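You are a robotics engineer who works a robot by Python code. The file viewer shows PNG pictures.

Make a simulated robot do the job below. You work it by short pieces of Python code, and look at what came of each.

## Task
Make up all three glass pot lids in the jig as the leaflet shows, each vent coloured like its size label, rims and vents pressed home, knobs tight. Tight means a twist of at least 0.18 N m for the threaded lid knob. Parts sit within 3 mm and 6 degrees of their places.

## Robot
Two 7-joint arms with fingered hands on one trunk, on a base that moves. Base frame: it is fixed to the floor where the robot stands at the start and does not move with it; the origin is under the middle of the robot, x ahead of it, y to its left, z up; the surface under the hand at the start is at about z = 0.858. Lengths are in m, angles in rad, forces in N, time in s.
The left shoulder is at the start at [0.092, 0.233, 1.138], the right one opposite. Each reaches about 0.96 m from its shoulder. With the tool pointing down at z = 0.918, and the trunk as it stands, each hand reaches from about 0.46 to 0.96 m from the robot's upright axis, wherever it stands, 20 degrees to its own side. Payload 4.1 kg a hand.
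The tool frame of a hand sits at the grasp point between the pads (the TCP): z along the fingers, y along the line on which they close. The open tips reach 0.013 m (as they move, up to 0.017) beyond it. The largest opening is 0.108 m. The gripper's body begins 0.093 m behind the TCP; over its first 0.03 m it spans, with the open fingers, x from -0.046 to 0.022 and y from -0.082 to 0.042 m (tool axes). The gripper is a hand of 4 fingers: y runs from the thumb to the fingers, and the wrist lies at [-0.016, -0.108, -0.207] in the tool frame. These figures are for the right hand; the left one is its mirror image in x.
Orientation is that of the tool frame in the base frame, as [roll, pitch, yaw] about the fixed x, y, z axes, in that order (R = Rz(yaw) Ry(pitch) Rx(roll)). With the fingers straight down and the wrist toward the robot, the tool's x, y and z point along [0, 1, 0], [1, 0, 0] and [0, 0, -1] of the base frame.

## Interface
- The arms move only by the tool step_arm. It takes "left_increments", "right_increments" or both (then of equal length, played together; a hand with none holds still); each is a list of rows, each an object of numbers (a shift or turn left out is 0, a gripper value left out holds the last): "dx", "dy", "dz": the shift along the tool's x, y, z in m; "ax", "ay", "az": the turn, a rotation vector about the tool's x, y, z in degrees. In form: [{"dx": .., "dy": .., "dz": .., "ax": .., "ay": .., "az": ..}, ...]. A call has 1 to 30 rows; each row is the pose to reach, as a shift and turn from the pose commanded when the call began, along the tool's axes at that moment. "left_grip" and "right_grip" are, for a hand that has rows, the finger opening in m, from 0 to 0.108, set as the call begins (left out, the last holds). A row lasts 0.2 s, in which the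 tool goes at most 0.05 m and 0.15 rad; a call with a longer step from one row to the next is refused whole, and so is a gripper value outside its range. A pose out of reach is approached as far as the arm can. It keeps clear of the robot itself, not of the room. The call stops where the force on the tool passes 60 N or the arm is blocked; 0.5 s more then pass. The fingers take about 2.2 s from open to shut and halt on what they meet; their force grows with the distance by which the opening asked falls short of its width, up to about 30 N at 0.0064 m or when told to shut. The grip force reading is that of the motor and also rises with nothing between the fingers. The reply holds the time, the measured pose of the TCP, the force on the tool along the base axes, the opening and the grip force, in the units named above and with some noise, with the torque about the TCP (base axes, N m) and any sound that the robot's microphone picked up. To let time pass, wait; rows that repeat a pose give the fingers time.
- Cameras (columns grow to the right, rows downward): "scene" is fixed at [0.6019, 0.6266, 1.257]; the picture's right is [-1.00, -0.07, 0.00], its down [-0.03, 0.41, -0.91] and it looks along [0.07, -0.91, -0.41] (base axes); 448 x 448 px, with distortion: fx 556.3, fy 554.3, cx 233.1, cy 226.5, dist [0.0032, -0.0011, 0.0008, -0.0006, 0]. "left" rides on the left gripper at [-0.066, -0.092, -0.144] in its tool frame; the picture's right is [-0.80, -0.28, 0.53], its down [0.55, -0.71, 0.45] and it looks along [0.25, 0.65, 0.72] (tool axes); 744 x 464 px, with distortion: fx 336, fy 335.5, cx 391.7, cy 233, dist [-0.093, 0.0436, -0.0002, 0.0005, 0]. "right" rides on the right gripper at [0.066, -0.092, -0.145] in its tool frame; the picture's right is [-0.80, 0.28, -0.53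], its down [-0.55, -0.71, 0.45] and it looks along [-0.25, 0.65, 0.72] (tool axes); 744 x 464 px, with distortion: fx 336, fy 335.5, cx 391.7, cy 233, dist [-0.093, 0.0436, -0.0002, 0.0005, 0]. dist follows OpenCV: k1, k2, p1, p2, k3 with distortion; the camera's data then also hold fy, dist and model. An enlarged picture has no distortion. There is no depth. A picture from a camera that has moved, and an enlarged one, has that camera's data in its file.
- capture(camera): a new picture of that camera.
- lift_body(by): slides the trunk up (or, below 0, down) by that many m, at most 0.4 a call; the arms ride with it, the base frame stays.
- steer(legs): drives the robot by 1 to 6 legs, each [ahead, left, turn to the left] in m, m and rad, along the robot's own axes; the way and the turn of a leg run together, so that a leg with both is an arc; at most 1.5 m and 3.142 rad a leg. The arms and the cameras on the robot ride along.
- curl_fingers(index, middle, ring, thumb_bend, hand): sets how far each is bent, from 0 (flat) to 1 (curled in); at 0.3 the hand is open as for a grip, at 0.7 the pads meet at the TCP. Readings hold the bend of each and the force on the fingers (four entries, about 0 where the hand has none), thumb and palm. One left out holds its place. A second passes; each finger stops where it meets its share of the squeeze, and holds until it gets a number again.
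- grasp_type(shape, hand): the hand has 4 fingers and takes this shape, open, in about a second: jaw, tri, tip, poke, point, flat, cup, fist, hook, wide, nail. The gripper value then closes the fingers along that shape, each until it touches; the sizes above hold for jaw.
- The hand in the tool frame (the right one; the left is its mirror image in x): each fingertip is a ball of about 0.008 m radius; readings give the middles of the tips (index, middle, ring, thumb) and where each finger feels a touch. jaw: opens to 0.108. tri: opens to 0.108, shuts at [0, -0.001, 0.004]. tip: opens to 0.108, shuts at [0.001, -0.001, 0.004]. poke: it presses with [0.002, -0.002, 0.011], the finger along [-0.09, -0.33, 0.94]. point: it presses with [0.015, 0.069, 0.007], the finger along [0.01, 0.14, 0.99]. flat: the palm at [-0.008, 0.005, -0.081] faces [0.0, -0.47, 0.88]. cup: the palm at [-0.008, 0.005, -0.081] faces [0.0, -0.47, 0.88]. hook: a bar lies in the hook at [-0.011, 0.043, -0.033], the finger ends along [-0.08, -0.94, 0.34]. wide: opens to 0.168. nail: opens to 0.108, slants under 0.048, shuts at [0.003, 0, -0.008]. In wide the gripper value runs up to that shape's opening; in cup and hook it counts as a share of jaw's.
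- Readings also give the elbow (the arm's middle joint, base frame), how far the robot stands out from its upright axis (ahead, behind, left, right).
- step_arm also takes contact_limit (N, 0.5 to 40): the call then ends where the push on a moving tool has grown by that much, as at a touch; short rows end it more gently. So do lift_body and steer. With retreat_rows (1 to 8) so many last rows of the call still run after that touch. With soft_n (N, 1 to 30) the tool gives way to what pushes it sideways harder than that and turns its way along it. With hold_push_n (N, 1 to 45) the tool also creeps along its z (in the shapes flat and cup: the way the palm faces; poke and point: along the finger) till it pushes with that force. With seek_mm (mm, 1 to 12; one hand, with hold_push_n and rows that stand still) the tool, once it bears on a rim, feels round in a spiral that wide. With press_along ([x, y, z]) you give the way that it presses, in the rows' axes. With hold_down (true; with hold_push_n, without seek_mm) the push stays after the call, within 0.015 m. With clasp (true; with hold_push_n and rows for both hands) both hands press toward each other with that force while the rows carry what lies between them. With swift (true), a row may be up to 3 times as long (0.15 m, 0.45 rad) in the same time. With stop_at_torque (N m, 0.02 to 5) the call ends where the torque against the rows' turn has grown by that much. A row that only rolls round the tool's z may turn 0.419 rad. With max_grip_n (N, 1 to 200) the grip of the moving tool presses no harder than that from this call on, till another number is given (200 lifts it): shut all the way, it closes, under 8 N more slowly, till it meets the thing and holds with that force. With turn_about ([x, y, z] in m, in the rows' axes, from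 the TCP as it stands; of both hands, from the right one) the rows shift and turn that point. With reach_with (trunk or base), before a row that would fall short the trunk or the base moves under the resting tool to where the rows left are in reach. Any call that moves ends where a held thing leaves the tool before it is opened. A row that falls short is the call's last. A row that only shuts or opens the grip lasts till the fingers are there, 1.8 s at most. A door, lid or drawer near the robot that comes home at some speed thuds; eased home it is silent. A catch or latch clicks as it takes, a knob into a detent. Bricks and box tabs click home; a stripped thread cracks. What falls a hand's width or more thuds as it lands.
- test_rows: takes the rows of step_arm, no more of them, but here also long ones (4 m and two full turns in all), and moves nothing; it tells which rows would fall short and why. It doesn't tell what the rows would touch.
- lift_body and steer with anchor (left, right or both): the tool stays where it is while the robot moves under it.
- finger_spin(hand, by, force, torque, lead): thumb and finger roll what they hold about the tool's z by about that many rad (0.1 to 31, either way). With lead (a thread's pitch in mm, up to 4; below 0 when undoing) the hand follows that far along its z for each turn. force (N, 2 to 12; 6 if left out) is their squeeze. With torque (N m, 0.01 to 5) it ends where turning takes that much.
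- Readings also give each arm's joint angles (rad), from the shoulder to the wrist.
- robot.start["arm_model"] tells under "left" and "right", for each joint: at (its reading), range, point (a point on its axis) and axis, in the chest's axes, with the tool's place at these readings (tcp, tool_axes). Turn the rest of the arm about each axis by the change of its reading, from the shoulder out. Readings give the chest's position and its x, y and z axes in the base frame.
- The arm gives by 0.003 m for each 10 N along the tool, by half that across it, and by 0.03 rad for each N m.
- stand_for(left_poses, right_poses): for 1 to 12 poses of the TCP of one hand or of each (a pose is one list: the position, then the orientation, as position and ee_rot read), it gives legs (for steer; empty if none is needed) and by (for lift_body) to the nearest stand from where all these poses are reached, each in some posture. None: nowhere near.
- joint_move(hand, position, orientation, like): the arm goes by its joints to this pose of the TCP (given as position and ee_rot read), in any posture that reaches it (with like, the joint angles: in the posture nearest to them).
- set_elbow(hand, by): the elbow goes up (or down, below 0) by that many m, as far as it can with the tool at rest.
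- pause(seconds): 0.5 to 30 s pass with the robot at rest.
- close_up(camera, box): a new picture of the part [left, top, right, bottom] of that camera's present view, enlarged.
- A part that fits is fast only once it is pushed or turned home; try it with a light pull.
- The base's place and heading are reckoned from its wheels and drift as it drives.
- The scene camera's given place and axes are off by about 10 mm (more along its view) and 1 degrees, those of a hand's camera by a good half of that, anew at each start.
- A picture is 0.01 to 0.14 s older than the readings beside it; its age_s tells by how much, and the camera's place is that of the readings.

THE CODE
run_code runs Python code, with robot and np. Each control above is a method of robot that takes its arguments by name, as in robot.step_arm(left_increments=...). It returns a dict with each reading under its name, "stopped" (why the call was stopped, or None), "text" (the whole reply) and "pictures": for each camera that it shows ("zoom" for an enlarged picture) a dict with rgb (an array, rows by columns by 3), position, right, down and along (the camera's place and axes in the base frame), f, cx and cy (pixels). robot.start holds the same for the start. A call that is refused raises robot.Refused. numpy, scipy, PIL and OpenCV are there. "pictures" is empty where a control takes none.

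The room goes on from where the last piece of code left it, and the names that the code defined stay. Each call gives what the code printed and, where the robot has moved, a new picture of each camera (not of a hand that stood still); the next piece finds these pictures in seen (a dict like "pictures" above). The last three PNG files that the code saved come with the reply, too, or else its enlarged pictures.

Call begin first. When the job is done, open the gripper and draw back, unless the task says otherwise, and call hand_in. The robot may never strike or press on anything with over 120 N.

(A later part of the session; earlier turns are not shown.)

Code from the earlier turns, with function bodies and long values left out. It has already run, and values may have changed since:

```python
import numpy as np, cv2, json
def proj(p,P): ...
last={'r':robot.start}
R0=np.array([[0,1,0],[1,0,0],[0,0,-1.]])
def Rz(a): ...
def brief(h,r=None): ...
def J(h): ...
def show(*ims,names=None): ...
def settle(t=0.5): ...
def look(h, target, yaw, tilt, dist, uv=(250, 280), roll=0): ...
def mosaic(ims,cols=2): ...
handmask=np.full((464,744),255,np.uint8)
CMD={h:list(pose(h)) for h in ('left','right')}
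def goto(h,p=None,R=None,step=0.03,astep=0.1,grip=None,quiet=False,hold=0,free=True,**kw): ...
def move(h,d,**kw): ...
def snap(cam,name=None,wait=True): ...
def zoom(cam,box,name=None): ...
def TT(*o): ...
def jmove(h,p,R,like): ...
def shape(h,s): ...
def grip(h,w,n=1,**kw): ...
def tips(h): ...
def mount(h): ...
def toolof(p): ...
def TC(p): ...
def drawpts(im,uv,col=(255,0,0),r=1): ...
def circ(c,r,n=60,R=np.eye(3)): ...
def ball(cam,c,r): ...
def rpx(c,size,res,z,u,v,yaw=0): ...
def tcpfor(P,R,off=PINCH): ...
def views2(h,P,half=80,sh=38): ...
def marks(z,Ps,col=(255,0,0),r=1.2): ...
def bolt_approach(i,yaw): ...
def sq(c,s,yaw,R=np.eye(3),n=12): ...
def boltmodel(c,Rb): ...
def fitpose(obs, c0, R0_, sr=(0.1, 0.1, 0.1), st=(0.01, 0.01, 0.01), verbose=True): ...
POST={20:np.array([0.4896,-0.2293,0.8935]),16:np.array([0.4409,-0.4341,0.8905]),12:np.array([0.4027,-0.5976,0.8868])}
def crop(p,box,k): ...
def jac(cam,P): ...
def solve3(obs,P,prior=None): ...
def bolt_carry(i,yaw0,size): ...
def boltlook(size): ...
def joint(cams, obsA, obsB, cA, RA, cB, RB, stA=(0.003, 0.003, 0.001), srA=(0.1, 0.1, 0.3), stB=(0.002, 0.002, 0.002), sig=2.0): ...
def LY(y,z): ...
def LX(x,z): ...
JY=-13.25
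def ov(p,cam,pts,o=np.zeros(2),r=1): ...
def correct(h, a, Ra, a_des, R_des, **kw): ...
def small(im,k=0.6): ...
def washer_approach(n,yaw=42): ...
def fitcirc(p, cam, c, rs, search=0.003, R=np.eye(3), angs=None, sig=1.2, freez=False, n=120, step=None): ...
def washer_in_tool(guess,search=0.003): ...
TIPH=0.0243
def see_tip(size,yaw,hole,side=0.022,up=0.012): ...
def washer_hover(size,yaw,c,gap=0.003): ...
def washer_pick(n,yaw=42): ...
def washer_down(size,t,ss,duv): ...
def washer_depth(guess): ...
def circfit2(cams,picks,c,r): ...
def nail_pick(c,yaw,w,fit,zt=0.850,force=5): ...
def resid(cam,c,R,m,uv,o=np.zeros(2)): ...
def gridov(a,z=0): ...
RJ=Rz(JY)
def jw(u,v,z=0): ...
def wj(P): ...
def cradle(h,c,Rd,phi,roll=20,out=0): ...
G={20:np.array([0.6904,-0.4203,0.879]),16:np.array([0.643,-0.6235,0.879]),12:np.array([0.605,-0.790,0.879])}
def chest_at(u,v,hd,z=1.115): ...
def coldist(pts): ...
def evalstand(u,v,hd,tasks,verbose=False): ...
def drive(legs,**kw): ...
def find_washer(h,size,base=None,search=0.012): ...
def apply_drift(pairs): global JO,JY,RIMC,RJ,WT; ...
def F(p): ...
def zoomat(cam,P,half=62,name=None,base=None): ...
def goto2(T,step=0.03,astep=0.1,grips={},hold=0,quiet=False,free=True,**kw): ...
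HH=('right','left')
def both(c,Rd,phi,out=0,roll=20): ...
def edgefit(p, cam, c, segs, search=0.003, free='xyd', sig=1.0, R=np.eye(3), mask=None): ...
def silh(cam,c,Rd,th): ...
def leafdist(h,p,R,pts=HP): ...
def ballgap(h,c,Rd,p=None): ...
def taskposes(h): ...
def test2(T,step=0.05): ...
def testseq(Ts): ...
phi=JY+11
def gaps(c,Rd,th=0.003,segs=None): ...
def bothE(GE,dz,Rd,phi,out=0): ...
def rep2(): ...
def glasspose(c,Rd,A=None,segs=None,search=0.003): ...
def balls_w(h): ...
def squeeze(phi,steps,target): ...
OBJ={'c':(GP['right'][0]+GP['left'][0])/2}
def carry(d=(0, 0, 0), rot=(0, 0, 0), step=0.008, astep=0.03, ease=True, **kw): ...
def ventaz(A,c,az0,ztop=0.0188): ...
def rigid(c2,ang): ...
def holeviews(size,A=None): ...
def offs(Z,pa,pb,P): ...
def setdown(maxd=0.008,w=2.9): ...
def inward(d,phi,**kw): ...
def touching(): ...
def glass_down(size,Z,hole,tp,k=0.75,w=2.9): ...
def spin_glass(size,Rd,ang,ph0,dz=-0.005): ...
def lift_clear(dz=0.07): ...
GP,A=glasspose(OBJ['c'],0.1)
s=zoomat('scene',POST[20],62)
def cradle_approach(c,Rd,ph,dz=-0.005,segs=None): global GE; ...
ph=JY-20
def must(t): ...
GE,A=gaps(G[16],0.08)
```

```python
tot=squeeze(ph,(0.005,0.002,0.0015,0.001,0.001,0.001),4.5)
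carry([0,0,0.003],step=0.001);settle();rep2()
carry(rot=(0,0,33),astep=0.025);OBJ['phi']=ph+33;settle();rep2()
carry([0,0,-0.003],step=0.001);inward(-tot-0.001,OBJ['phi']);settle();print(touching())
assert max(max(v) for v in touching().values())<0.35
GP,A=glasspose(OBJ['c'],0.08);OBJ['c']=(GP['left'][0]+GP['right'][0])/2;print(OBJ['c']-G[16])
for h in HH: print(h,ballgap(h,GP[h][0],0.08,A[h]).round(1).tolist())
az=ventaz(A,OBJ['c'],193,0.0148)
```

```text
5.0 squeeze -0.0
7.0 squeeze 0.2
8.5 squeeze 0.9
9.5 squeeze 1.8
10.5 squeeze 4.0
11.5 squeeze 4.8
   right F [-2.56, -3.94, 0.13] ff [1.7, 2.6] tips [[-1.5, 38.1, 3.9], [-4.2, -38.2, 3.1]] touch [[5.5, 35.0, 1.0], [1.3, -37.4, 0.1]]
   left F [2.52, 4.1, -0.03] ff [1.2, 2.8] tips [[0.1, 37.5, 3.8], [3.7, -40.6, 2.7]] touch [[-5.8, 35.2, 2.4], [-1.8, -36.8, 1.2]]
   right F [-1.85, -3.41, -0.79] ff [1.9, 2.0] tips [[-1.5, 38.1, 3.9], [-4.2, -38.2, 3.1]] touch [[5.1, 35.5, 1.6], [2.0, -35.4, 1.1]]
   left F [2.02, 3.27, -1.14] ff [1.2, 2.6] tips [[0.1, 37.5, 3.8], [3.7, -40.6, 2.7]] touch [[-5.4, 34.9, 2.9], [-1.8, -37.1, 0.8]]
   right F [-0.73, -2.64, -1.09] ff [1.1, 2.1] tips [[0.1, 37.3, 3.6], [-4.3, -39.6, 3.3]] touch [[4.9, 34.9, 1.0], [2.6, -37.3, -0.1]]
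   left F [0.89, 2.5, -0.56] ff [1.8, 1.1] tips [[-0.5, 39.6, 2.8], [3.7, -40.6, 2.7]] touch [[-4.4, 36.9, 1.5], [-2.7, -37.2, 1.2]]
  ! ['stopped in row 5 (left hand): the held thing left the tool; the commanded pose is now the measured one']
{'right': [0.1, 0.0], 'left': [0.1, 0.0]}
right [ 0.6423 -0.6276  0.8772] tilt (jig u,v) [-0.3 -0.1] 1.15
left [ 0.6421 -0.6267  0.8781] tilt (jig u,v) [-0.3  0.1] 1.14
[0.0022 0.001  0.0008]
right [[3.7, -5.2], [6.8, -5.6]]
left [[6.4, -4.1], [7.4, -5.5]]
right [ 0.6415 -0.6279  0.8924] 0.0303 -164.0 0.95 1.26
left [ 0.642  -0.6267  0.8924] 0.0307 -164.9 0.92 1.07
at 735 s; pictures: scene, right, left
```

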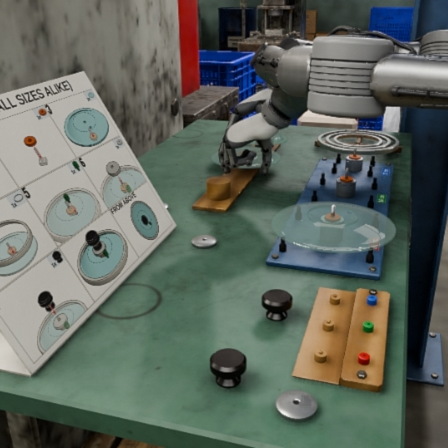

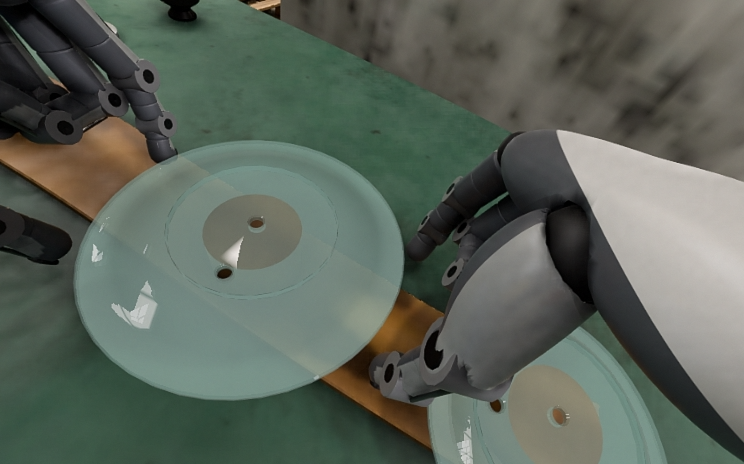

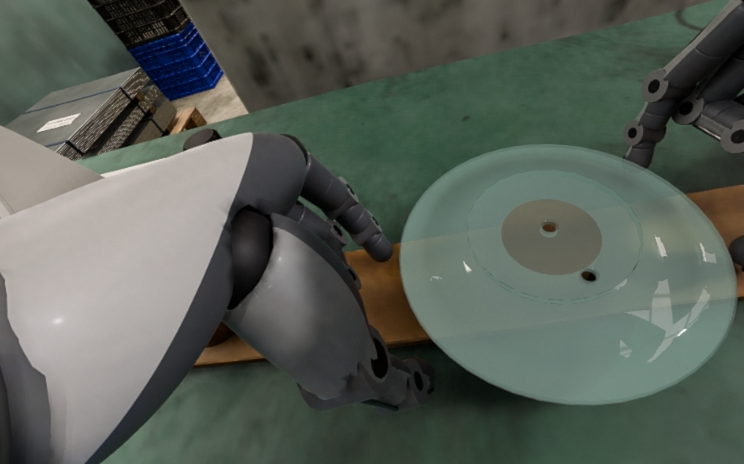

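```python
GE={h:GP[h][0]+CMD[h][0]-toolof(A[h])[0] for h in HH};ph=JY-20
goto2(bothE(GE,-0.005,0.08,OBJ['phi'],0.006),step=0.003,quiet=True,free=False)
carry(rot=(0,0,ph-OBJ['phi']),astep=0.05);OBJ['phi']=ph;settle();print(touching())
tot=squeeze(ph,(0.006,0.002,0.0015,0.0015,0.0015,0.001,0.001,0.001),6.8)
carry([0,0,0.006],step=0.0015);settle(1.0);rep2()
GP,A=glasspose(OBJ['c'],0.08);OBJ['c']=(GP['left'][0]+GP['right'][0])/2;az=ventaz(A,OBJ['c'],-164,0.0148)
def sqz():
    n=CMD['left'][0]-CMD['right'][0];n/=np.linalg.norm(n);return (np.array(last['r']['left_mean force'])-last['r']['right_mean force'])@n/2
def keep(target=6.5):
    settle();f=sqz()
    if f<target-1.2:
        n=CMD['left'][0]-CMD['right'][0];inward(min(0.003,(target-f)/1.2*0.001),np.degrees(np.arctan2(-n[0],n[1])));settle()
    print('  squeeze',round(f,1),'->',round(sqz(),1),touching())
assert sqz()>5 and min(min(v) for v in touching().values())>0.8
turn=-140-az
carry([0,0,0.048],step=0.005);keep()
d=np.r_[POST[16][:2]-OBJ['c'][:2],0]
for k in range(3): carry(d/3,rot=(0,0,turn/3),step=0.007);keep()
OBJ['phi']=ph+turn
carry([0,0,POST[16][2]+TIPH+0.005-0.0108-OBJ['c'][2]],step=0.003,contact_limit=3)
GP,A=glasspose(OBJ['c'],0.08);Z=holeviews(16,A)
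show(small(mosaic([Z['left'],Z['right']]),0.75))
```

```text
! ['right hand out of reach, approached as far as the arm can: row 2 (row 2: the arm is stretched; short by 0.003 m and 0.0 rad)']
{'right': [0.1, 0.0], 'left': [0.0, 0.0]}
6.0 squeeze 0.4
8.0 squeeze 0.3
9.5 squeeze 2.3
11.0 squeeze 3.3
12.5 squeeze 5.1
13.5 squeeze 6.0
14.5 squeeze 7.6
   right F [-3.09, -7.07, -0.05] ff [5.5, 1.6] tips [[-2.4, 39.9, 4.1], [-4.4, -39.0, 3.5]] touch [[3.2, 38.1, 1.0], [1.8, -35.4, 1.0]]
   left F [3.49, 6.81, -0.21] ff [3.1, 4.3] tips [[0.8, 38.0, 2.3], [4.1, -41.4, 2.8]] touch [[-5.0, 37.0, 2.8], [-1.3, -39.1, 2.5]]
   right F [-3.47, -7.1, -1.07] ff [5.7, 1.6] tips [[-2.4, 39.9, 4.1], [-4.4, -39.0, 3.5]] touch [[3.6, 38.4, -0.9], [2.5, -35.0, 1.0]]
   left F [3.48, 7.09, -0.98] ff [3.1, 4.3] tips [[1.6, 37.9, 2.8], [4.1, -41.4, 2.8]] touch [[-5.7, 36.9, 1.3], [-1.5, -39.4, 1.8]]
right [ 0.6441 -0.6279  0.8829] tilt (jig u,v) [-0.9 -0.7] 1.16
left [ 0.6412 -0.6271  0.8838] tilt (jig u,v) [-0.7 -0.1] 1.02
right [ 0.6435 -0.6277  0.8982] 0.0313 -162.0 1.02 1.22
left [ 0.6409 -0.6269  0.8982] 0.0313 -161.1 0.94 1.37
  squeeze 5.7 -> 5.7 {'right': [4.5, 1.2], 'left': [2.3, 3.2]}
  squeeze 5.2 -> 5.6 {'right': [4.3, 1.8], 'left': [2.2, 3.5]}
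  squeeze 3.9 -> 7.6 {'right': [3.9, 3.8], 'left': [2.4, 6.2]}
  squeeze 5.3 -> 5.3 {'right': [2.9, 3.0], 'left': [1.7, 4.5]}
right [ 0.437  -0.4304  0.9121] tilt (jig u,v) [-2.   0.1] 0.77
left [ 0.4345 -0.4296  0.9182] tilt (jig u,v) [-0.  -3.5] 1.03
at 774 s; pictures: scene, right, left, show0.png
```

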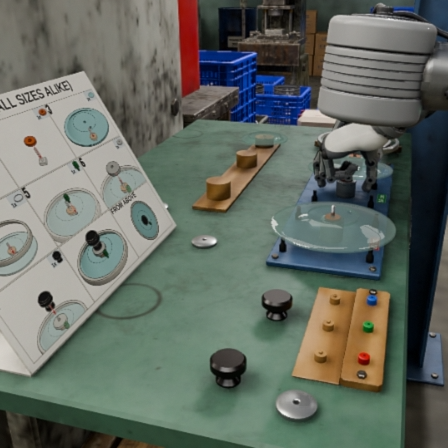

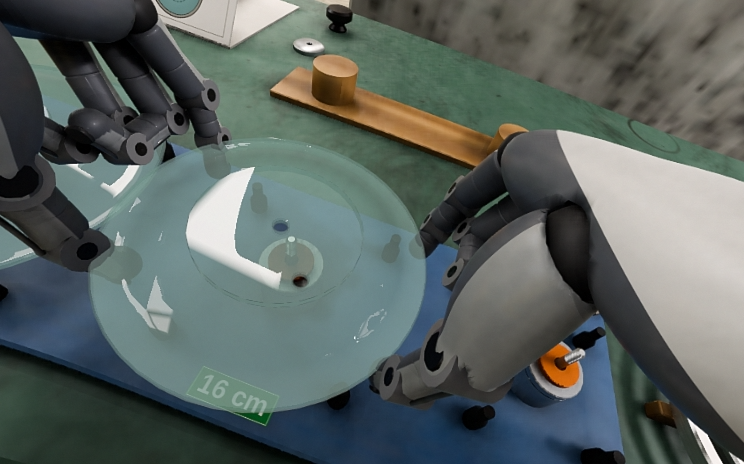

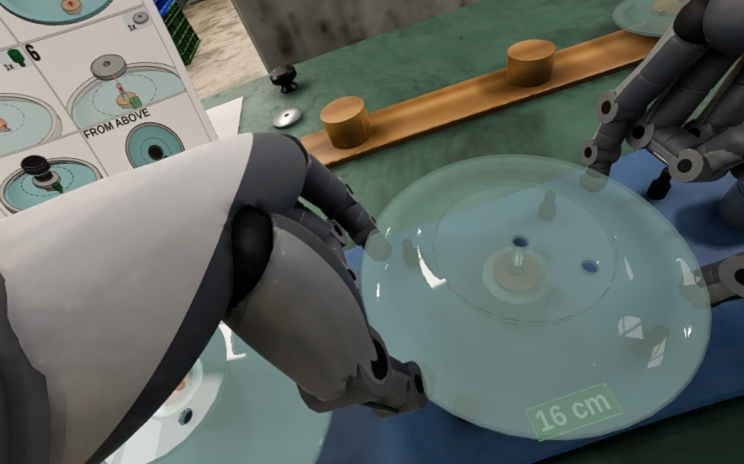

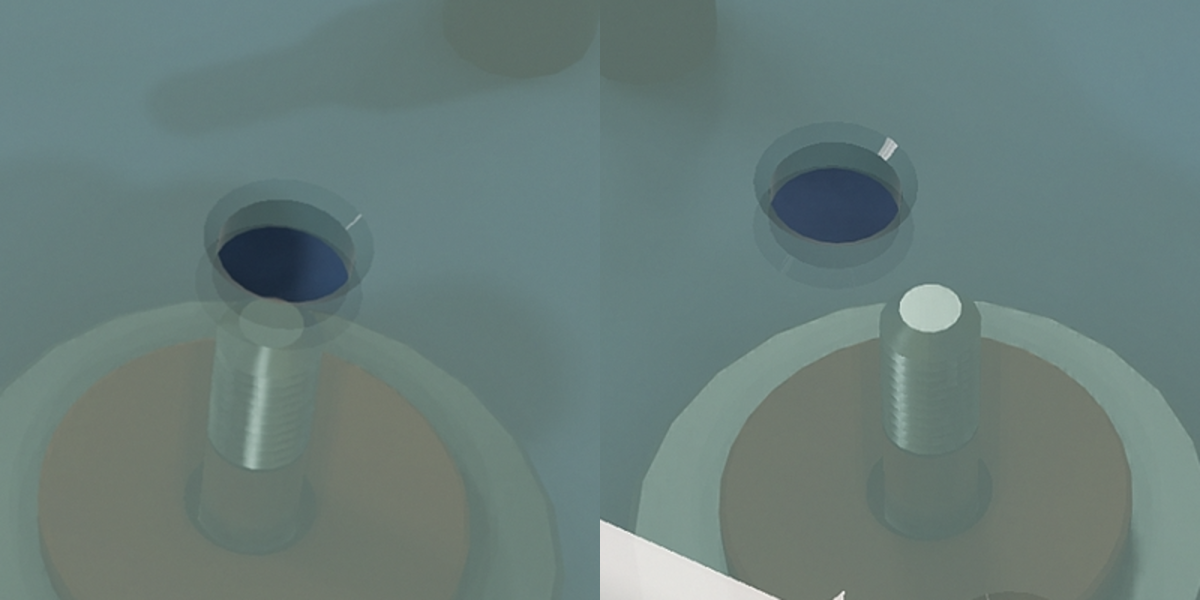

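```python
def curphi():
    n=CMD['left'][0]-CMD['right'][0];return np.degrees(np.arctan2(-n[0],n[1]))
print('phi',curphi()-JY,[np.degrees(np.arctan2(CMD[h][1][1,1],CMD[h][1][0,1]))-JY for h in HH]);rep2()
for h in HH: print(h,wj(balls_w(h)[0]),wj(balls_w(h)[1]),J(h))
c0=POST[16]+[-0.002,0.004,0.022]
ims=[]
for h in HH:
    z=zoomat(h,c0,200,base=A[h]);cam=F(z)
    cc,RR,sc=edgefit(z,cam,c0,silh(cam,c0,0.08,0.003),free='xydt',search=0.005);print(h,cc,np.degrees(RJ.T@RR[:,2])[:2].round(1),round(sc,2))
    ims.append(ov(z,cam,circ(cc,0.08,72,RR),r=0.9))
tip=POST[16]+[0,0,TIPH]
d=offs(Z,dict(left=np.array((278,289))/.75,right=np.array((233,230))/.75),dict(left=np.array((271,323))/.75,right=np.array((330,308))/.75),tip+[0,0,0.003])
show(mosaic(ims))
```

```text
phi 0.8664840439688977 [np.float64(-0.413460125359407), np.float64(3.5670840848087852)]
   right F [-1.44, -5.99, -1.29] ff [3.5, 3.3] tips [[-1.4, 40.0, 4.1], [-4.3, -40.2, 2.8]] touch [[3.7, 39.3, -1.3], [1.3, -38.0, -1.7]]
   left F [1.45, 6.22, -0.68] ff [2.1, 5.2] tips [[0.3, 39.3, 2.9], [4.1, -41.4, 2.8]] touch [[-5.8, 40.5, -10.2], [-0.1, -46.1, -13.4]]
right [ 0.0393 -0.0678  0.9038] [-0.0409 -0.0703  0.9044] [ 1.037  0.826 -1.018  2.224  0.81  -1.255  1.414]
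left [0.0365 0.0698 0.9065] [-0.0443  0.0684  0.9061] [ 1.422  1.093 -1.288  2.21  -2.217  1.326 -1.155]
right [ 0.4368 -0.4305  0.9152] [-0.8 -2.2] 0.69
left [ 0.4329 -0.426   0.9191] [-0.9 -1.7] 0.78
  d [-4.48  4.49 12.37] res [ 0.  0.  0. -0.]
at 774 s; pictures: show0.png
```

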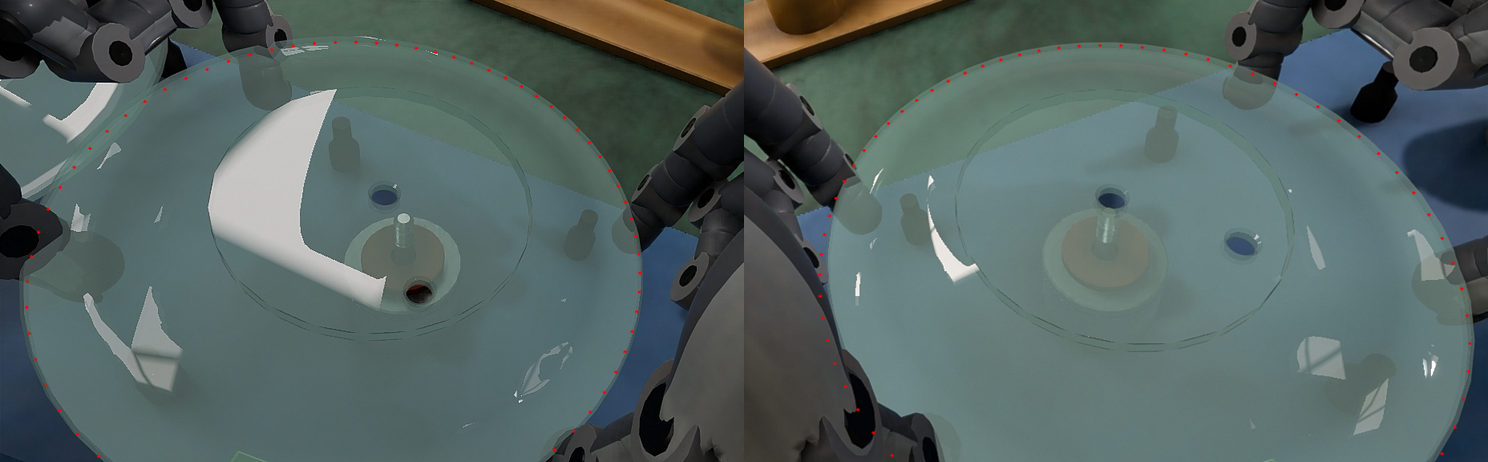

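```python
OBJ['c']=tip+d-[0,0,0.0108]
carry(rot=tuple(RJ@[-1.5,0,0]),astep=0.01)
carry([-d[0],-d[1],-d[2]+0.003],step=0.0015);settle();rep2()
Z=holeviews(16)
show(small(mosaic([Z['left'],Z['right']]),0.75))
```

```text
right F [-0.8, -5.16, -1.03] ff [3.1, 2.9] tips [[-0.9, 38.3, 4.0], [-4.3, -40.2, 2.8]] touch [[4.1, 39.0, -2.3], [1.5, -37.8, -2.0]]
   left F [0.7, 5.01, -1.01] ff [2.4, 4.2] tips [[0.3, 39.3, 2.9], [4.1, -41.4, 2.8]] touch [[-5.5, 40.3, -10.3], [0.7, -45.5, -12.8]]
at 778 s; pictures: scene, right, left, show0.png
```

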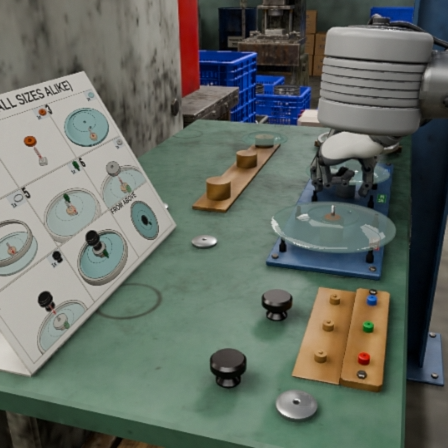

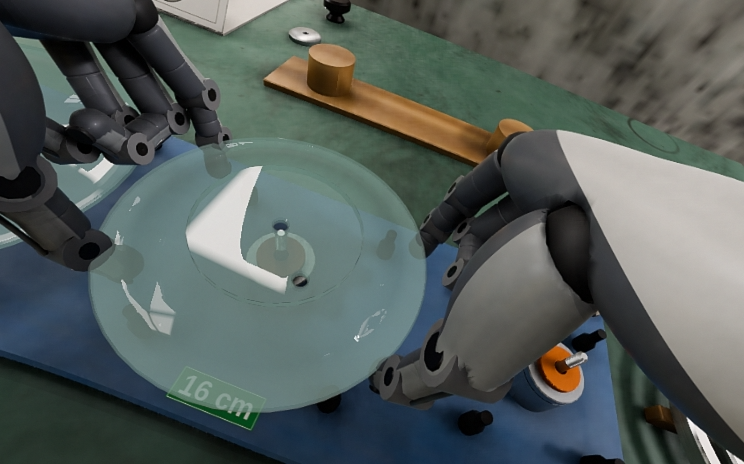

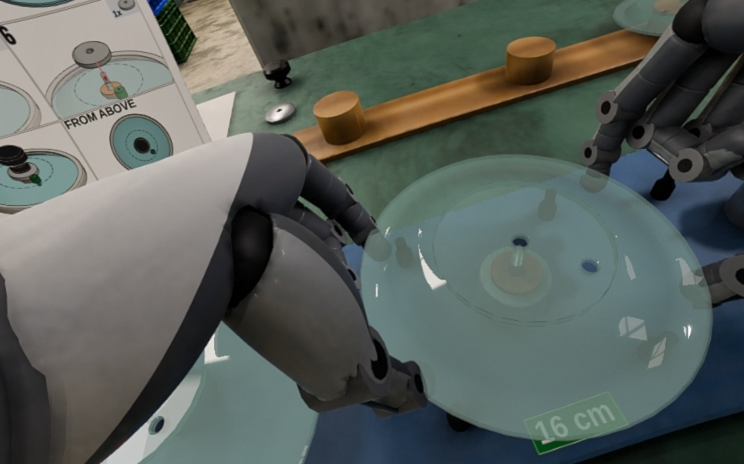

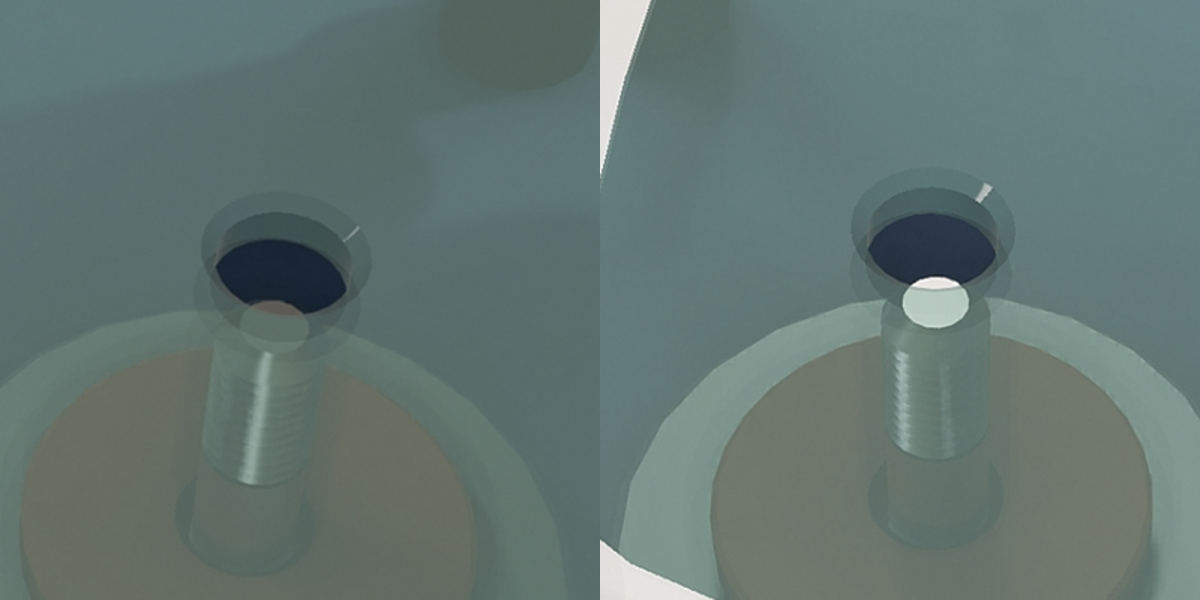

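```python
d=offs(Z,dict(left=np.array((277,302))/.75,right=np.array((331,275))/.75),dict(left=np.array((274,326))/.75,right=np.array((336,302))/.75),tip)
carry([-d[0],-d[1],-d[2]+0.001],step=0.001);z0=OBJ['c'][2]
r=carry([0,0,-0.016],step=0.001,contact_limit=2.5,ease=False);settle(1.0);print('down',z0-OBJ['c'][2]);rep2()
assert not r['stopped']
setdown(0.005,2.0*2.2);rep2();print([wj(balls_w(h)[k]).round(4) for h in HH for k in (0,1)])
ph=curphi()
for k in range(4): inward(-0.003,ph);settle();print(touching())
OBJ['c']=np.r_[POST[16][:2],0.8845];OBJ['phi']=ph
GP,A=glasspose(OBJ['c'],0.08)
for h in HH: print(h,ballgap(h,GP[h][0],0.08,A[h]).round(1).tolist())
az=ventaz(A,OBJ['c'],-140,0.0148)
```

```text
d [-0.12  0.21  2.65] res [-0.   -0.02 -0.01  0.01]
down 0.016000000000000014
   right F [-0.35, -2.96, -1.19] ff [2.6, 1.6] tips [[-0.9, 38.3, 4.0], [-4.3, -40.2, 2.8]] touch [[4.4, 38.2, -1.8], [2.7, -38.0, -2.8]]
   left F [0.42, 3.11, -1.07] ff [1.5, 2.5] tips [[0.3, 39.3, 2.9], [4.1, -41.4, 2.8]] touch [[-6.0, 41.5, -10.6], [1.2, -45.4, -12.8]]
   0 fz -2.26
   1.0 fz -2.35
   2.0 fz -2.33
   3.0 fz -1.13
   4.0 fz -0.91
   right F [-0.49, -5.02, -0.06] ff [3.1, 2.4] tips [[-0.9, 38.3, 4.0], [-4.3, -40.2, 2.8]] touch [[3.7, 38.8, -2.1], [1.6, -39.7, -4.1]]
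   left F [0.36, 4.9, -0.85] ff [1.9, 4.1] tips [[0.3, 39.3, 2.9], [4.1, -41.4, 2.8]] touch [[-7.2, 41.9, -10.4], [0.2, -45.5, -13.0]]
[array([ 0.0432, -0.0711,  0.8749]), array([-0.0353, -0.0741,  0.8753]), array([0.0421, 0.0661, 0.8737]), array([-0.0387,  0.0646,  0.8734])]
  ! ['stopped in row 3 (left hand): the held thing left the tool; the commanded pose is now the measured one']
  ! ['stopped in row 7 (right hand): the held thing left the tool; the commanded pose is now the measured one']
{'right': [0.0, 1.7], 'left': [1.7, 0.5]}
  ! ['stopped in row 3 (left hand): the held thing left the tool; the commanded pose is now the measured one']
  ! ['stopped in row 3 (left hand): the held thing left the tool; the commanded pose is now the measured one']
{'right': [0.0, 0.2], 'left': [0.0, 1.6]}
{'right': [0.0, 0.0], 'left': [0.0, 0.4]}
{'right': [0.0, 0.0], 'left': [0.1, 0.1]}
right [ 0.4396 -0.4364  0.8844] tilt (jig u,v) [-0.3 -0. ] 1.06
left [ 0.4391 -0.4341  0.8859] tilt (jig u,v) [-0.4 -0.3] 1.08
right [[4.5, -8.6], [2.9, -8.9]]
left [[-1.2, -12.8], [-4.8, -13.7]]
right [ 0.4398 -0.4365  0.8993] 0.0311 -136.5 1.48 1.48
left [ 0.4399 -0.4346  0.8993] 0.0317 -137.0 1.03 1.01
at 801 s; pictures: scene, right, left
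```

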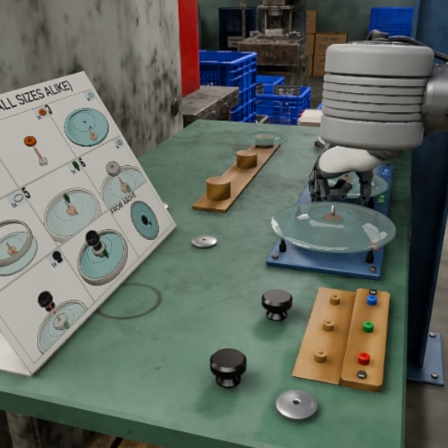

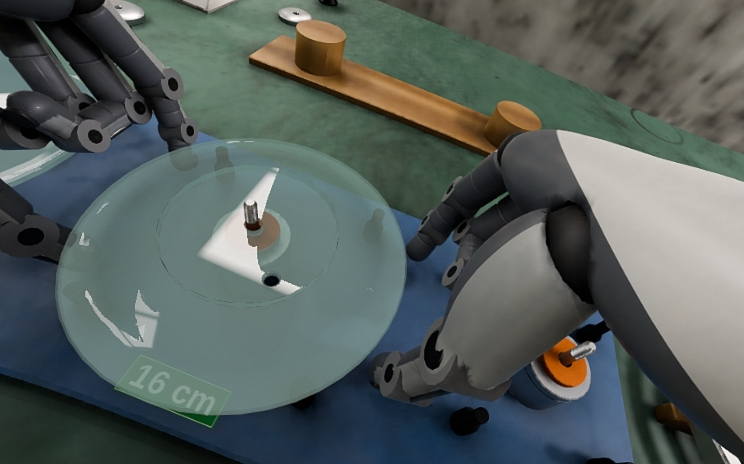

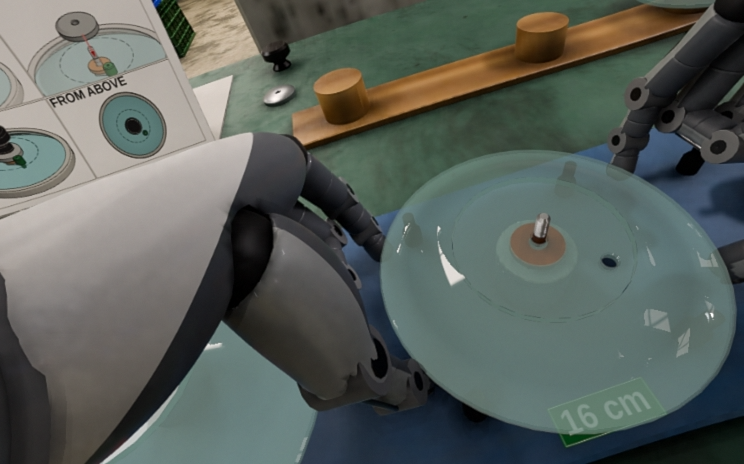

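```python
n=Rz(ph)@[0,1,0]
goto2({'left':(CMD['left'][0]+n*0.010+[0,0,0.005],CMD['left'][1]),'right':(CMD['right'][0]-n*0.002+[0,0,0.003],CMD['right'][1])},step=0.002,quiet=True,free=False)
lift_clear(0.09)
goto('left',[0.58,-0.22,1.04],Rz(-25)@R0,quiet=True)
shape('right','wide');grip('right',0.134,n=3);settle();print((tips('right')*1000).round(1).tolist())
WIDE_O=np.array([-0.005,0.001,0.0005])
def wpose(c,ph): R=Rz(JY+ph)@R0;return {'right':(tcpfor(c,R,WIDE_O),R)}
G[12]=np.array([0.6005,-0.7955,0.877])
must(testseq([wpose(G[12]+[0,0,0.08],-50),wpose(G[12],-50),wpose(G[12],6),wpose(G[12],-50),wpose(G[12]+[0,0,0.06],-50),wpose(POST[12]+[0,0,0.05],5),wpose(POST[12],5)]))
goto2(wpose(G[12]+[0,0,0.09],-50),quiet=True);goto2(wpose(G[12]+[0,0,0.03],-50),step=0.015)
print(J('right'),last['r']['right_elbow'])
p,R=look('left',G[12],-45,0,0.36,(600,200));print(p);must(testseq([{'left':(p,R)}]));goto('left',p,R,quiet=True)
A={h:snap(h) for h in HH}
for h in HH:
    cam=F(A[h]);print(h,edgefit(A[h],cam,G[12],silh(cam,G[12],0.06,0.003),free='xyd',search=0.005)[::2])
```

```text
[[7.5, 74.0, -4.4], [-9.7, 74.8, -3.7], [-28.1, 75.6, -8.0], [-8.6, -73.8, -5.0]]
(20, 'every row is in reach')
right t 818.3 pos [0.6065, -0.7921, 0.9074] rpy [179.7   0.1  26.4] F [0.6, -0.3, -0.8] T [0.02, -0.02, 0.01] w 0.1337 gf 0.0 ff [0.0, 0.0, 0.0, 0.1, 0.0, 0.1] stop None
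[ 1.442  0.435 -1.244  0.81   0.869 -1.332  1.333] [0.1993, -0.6563, 1.0944]
[ 0.6592 -0.6317  1.0379]
(6, 'every row is in reach')
right (array([ 0.5987, -0.7932,  0.8768]), np.float64(0.681847333908081))
left (array([ 0.6049, -0.7975,  0.8672]), np.float64(0.5521396398544312))
at 823 s; pictures: scene, right, left
```

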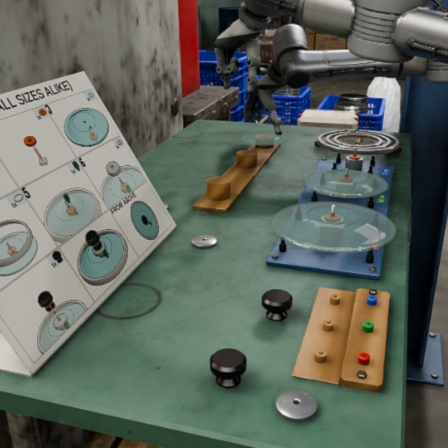

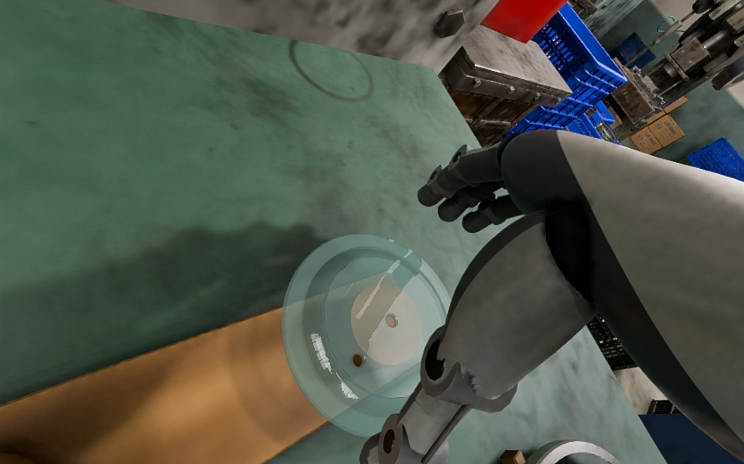

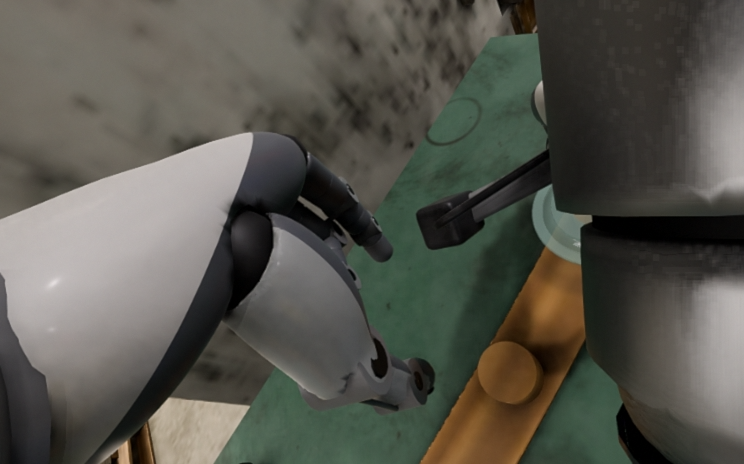

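```python
goto('left',[0.58,-0.15,1.06],Rz(-25)@R0,quiet=True)
WIDE_O=np.array([-0.006,0.001,-0.0005])
def g12fit(c,free='xy'):
    b=snap('right');cam=F(b);a=np.arange(0,360,3.);
    uv=proj(cam,circ(c,0.06,120));ok=np.array([0<=u<744 and 0<=v<464 and handmask[int(v),int(u)]>0 for u,v in uv])
    segs=[(r,dz,np.array([x for x in an if ok[int(x//3)%120]])) for r,dz,an in silh(cam,c,0.06,0.003)]
    cc,RR,sc=edgefit(b,cam,c,segs,free=free,search=0.004);P,Rr=toolof(b)
    print('  glass',cc,'in tool',(Rr.T@(cc-P)*1000).round(1),'tilt',np.degrees(RJ.T@RR[:,2])[:2].round(1),round(sc,2));return cc+CMD['right'][0]-P,b
c,b=g12fit(np.array([0.5987,-0.7932,0.877]))
goto2(wpose(c,-50),step=0.005,contact_limit=2.5)
c,b=g12fit(c,'xyd')
grip('right',0.10,n=4,max_grip_n=7);settle();brief('right');print(last['r']['right_touch'],(tips('right')*1000).round(1).tolist())
move('right',[0,0,0.005],step=0.0015,free=False);settle(1.0);brief('right');print(last['r']['right_touch'])
c,b=g12fit(c+[0,0,0.005],'xydt');az=ventaz({'right':b},c,111,0.0108)
```

```text
glass [ 0.5981 -0.794   0.877 ] in tool [-7.6 -2.3 30. ] tilt [0. 0.] 0.85
right t 828.9 pos [0.602, -0.7906, 0.878] rpy [179.7   0.1  26.4] F [0.2, -0.2, -0.7] T [-0.02, 0.04, -0.02] w 0.1337 gf 0.1 ff [0.0, 0.0, 0.0, 0.1, 0.1, 0.0] stop None
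  glass [ 0.5986 -0.7948  0.8764] in tool [-4.7  2.4  1.1] tilt [0. 0.] 0.96
right t 831.8 pos [0.6015, -0.7883, 0.8787] rpy [179.7   0.2  26. ] F [-0.17, -0.37, 3.36] T [-0.08, -0.06, -0.02] w 0.1135 gf 6.9 ff [9.1, 2.8, 1.2, 0.1, 12.9, 0.1] stop None
[[0.0081, 0.0538, 0.0015], [-0.0092, 0.0548, 0.0043], [-0.0257, 0.0523, 0.0024], [-0.0079, -0.0637, -0.0068]] [[9.0, 59.6, 3.8], [-10.5, 61.2, 4.6], [-27.5, 57.3, -0.6], [-8.8, -69.7, -2.0]]
right t 833.1 pos [0.602, -0.7901, 0.8815] rpy [179.9   0.2  26.1] F [0.8, -1.2, -0.8] T [-0.01, -0.01, 0.0] w 0.1161 gf 7.2 ff [7.6, 3.2, 1.2, 0.0, 12.4, 0.1] stop None
right t 834.1 pos [0.602, -0.7902, 0.8818] rpy [179.9   0.2  26.1] F [0.0, -0.17, -0.66] T [0.01, 0.0, -0.03] w 0.116 gf 6.7 ff [7.7, 2.6, 1.0, 0.0, 12.0, 0.0] stop None
[[0.008, 0.0539, 0.0061], [-0.0082, 0.0553, 0.005], [-0.0259, 0.051, 0.0037], [-0.008, -0.0642, -0.0063]]
  glass [ 0.602  -0.8017  0.8774] in tool [-5.8 10.8  6.9] tilt [8.2 7.5] 0.71
right [ 0.5968 -0.801   0.8862] 0.0318 108.1 0.51 0.86
at 835 s; pictures: scene, right, left
```

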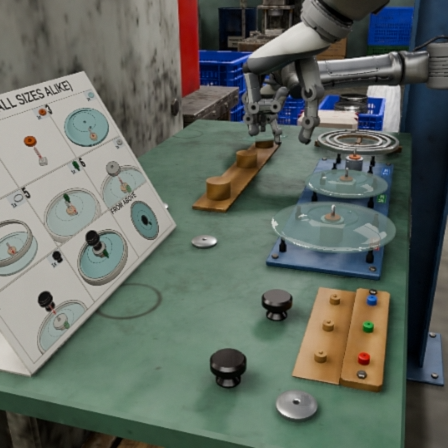

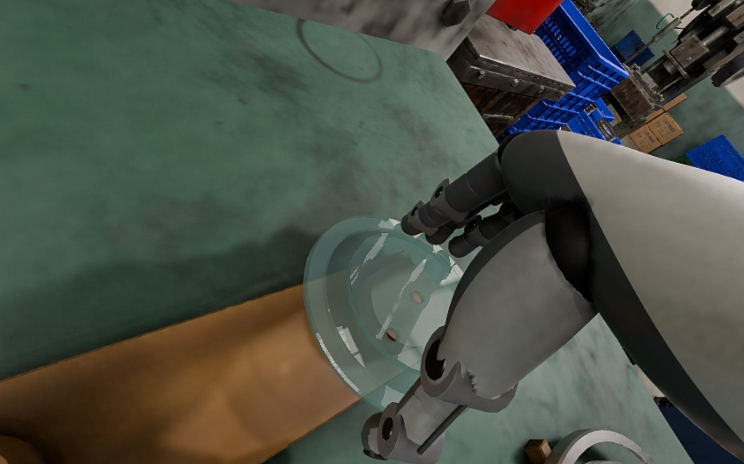

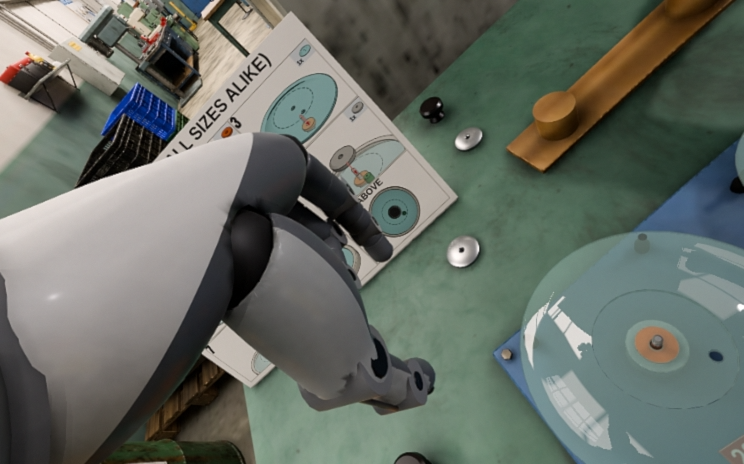

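```python
import inspect
r=settle(0.5);brief('right');print(r['text'])
b=snap('right','r.png');s=snap('scene','s.png')
print(WIDE_O,CMD['right'],G.keys() if isinstance(G,dict) else G)
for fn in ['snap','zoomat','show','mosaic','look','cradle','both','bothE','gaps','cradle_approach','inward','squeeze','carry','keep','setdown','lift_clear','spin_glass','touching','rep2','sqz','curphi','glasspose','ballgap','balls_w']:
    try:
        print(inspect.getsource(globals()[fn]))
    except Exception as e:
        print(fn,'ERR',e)
```

```text
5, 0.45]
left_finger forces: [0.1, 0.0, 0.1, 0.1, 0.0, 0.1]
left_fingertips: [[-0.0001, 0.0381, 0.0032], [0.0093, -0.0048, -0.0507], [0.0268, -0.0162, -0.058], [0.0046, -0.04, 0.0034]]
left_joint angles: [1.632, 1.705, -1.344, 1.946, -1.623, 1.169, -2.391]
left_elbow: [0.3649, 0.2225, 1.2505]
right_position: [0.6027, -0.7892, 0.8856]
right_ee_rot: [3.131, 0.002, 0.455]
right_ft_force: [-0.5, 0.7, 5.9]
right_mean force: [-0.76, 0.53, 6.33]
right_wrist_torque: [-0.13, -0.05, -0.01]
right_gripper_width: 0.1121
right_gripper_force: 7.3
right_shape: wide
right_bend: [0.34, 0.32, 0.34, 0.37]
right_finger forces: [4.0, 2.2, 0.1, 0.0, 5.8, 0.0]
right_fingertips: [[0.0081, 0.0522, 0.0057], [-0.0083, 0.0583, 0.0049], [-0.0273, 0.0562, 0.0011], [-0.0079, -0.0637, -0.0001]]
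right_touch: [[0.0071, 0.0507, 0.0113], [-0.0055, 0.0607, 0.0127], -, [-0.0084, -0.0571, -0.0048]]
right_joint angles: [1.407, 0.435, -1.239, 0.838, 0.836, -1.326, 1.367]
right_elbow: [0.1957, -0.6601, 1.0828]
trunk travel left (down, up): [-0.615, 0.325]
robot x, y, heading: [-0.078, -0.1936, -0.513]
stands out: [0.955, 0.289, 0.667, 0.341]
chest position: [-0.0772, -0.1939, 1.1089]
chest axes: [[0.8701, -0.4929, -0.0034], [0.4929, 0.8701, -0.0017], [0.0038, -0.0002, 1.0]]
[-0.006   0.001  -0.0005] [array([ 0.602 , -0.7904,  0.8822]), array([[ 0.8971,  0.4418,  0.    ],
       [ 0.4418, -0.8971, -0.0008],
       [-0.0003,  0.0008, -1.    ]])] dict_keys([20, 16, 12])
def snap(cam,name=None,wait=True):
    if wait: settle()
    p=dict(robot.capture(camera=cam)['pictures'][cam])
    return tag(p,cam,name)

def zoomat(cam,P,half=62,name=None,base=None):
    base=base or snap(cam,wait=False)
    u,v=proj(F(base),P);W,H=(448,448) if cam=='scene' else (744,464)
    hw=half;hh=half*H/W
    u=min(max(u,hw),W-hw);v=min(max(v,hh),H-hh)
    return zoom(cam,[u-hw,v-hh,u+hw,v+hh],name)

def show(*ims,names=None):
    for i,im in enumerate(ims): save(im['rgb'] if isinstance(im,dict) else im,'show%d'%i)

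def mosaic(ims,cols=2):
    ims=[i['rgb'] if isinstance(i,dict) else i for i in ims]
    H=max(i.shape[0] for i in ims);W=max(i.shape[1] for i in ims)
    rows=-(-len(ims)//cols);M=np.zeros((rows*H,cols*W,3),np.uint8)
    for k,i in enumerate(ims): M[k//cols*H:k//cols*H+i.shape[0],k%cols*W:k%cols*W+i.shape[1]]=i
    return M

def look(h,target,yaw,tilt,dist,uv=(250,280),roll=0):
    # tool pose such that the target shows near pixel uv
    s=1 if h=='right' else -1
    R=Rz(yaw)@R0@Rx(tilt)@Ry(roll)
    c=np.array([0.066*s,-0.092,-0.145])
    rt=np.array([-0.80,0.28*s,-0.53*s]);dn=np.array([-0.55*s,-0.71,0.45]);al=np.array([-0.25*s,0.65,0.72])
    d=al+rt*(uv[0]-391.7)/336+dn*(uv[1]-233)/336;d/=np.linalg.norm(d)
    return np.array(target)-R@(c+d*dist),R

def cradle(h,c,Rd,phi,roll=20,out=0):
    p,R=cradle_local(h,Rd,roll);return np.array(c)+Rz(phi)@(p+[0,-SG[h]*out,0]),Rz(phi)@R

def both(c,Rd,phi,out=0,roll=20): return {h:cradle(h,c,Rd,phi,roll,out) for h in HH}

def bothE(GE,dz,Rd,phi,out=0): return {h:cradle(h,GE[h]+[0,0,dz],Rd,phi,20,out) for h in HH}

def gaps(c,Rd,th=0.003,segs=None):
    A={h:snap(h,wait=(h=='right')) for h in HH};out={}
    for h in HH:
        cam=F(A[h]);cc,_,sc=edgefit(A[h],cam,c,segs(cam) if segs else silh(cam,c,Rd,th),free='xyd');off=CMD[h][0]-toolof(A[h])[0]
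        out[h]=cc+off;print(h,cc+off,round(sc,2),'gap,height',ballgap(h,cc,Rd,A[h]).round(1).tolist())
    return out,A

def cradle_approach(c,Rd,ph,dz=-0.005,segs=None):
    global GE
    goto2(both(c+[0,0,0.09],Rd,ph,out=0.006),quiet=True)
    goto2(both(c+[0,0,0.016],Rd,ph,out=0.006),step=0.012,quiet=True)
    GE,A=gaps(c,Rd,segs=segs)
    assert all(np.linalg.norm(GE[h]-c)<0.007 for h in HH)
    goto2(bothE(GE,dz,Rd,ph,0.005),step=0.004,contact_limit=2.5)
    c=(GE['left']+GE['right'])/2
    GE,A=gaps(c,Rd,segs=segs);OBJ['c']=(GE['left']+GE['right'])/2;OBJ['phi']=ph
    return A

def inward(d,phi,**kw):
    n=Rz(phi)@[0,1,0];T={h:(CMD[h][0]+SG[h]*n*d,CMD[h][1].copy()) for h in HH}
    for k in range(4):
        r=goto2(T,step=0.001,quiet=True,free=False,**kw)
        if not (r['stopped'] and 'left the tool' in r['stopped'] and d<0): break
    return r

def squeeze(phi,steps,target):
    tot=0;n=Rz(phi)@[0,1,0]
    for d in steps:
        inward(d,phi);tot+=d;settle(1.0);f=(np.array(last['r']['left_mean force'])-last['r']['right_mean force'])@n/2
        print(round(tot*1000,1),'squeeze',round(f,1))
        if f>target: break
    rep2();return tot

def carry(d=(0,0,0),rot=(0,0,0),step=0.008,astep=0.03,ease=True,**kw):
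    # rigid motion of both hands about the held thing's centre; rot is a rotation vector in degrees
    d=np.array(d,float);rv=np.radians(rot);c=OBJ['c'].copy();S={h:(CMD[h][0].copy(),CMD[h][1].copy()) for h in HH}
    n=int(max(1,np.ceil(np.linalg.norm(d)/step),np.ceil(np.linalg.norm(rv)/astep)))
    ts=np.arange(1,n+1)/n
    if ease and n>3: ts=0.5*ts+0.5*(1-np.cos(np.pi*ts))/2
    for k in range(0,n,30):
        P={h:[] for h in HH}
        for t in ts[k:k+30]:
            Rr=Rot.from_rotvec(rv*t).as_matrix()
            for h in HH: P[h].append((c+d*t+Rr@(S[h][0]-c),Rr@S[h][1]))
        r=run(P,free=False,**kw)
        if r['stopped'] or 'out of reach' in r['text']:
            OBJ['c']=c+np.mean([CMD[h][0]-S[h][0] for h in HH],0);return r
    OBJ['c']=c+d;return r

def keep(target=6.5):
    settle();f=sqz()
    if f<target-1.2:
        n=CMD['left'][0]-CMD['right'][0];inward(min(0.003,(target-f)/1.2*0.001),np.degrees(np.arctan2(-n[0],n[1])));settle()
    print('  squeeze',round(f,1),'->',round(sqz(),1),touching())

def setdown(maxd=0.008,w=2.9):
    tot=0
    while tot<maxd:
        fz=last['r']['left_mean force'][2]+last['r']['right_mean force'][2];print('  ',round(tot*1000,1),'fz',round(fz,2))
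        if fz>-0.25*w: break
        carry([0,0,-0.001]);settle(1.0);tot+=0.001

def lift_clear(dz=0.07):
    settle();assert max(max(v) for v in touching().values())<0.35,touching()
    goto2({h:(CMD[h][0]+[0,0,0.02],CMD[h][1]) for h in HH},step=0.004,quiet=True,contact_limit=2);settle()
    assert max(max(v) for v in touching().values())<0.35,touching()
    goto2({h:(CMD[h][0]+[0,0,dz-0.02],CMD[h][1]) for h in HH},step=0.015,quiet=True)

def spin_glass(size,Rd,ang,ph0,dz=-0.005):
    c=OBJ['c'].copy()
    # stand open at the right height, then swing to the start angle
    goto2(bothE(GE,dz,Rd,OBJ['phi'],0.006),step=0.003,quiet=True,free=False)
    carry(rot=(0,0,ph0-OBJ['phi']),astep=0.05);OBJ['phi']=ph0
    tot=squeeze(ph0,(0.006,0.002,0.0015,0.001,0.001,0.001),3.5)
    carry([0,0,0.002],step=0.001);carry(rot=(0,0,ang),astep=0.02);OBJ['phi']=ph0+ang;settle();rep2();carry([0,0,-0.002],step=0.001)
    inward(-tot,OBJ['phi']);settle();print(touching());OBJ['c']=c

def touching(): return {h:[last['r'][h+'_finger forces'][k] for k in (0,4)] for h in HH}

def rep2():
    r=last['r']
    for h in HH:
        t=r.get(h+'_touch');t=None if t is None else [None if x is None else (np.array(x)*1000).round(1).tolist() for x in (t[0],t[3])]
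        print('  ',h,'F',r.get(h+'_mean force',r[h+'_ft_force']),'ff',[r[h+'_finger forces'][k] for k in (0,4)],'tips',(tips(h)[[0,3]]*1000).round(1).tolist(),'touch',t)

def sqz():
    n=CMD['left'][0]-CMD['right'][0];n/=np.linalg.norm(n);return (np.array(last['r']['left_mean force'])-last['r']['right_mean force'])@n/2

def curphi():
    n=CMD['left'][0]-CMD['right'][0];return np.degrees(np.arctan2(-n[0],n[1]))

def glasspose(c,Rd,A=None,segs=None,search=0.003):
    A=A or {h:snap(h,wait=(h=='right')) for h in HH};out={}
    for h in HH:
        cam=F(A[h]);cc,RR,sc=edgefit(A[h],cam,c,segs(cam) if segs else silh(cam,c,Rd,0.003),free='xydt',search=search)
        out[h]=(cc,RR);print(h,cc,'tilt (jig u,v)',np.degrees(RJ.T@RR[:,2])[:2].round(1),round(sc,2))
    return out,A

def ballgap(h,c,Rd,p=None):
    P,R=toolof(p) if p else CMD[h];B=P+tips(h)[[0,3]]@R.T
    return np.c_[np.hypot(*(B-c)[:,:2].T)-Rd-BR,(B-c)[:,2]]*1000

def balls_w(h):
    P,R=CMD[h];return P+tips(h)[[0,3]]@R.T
at 836 s; pictures: scene, right
```

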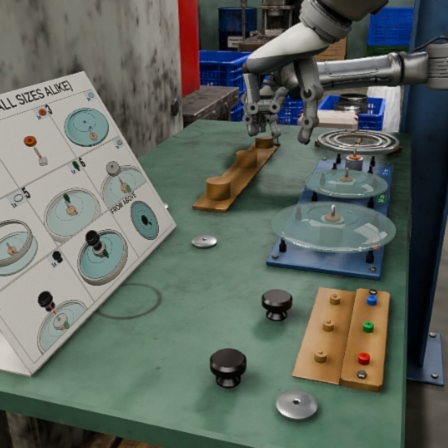

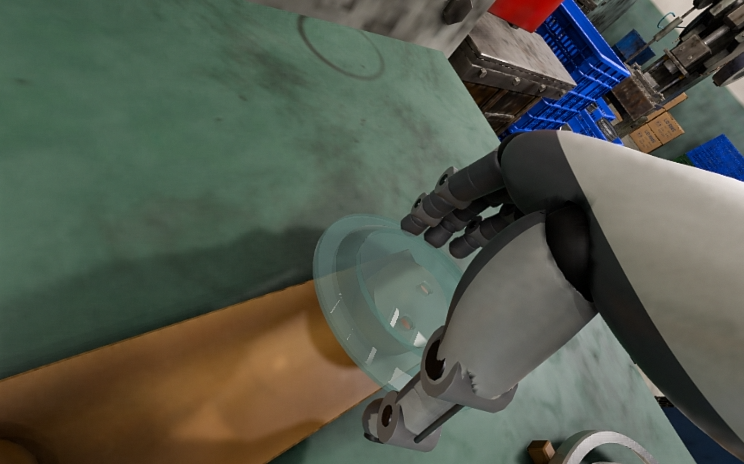

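```python
z=zoom('right',[290,190,490,400]);z2=zoomat('scene',np.array([0.5985,-0.7945,0.877]),45)
show(z,z2)
print(G[12])
c,b=g12fit(np.array([0.5985,-0.7945,0.879]),'xydt')
print(c)
```

```text
[ 0.6005 -0.7955  0.877 ]
  glass [ 0.5999 -0.7982  0.8744] in tool [-6.2  6.7  8.5] tilt [ 2.8 -0.9] 0.5
[ 0.5994 -0.7992  0.8738]
at 837 s; pictures: scene, right, show0.png, show1.png
```

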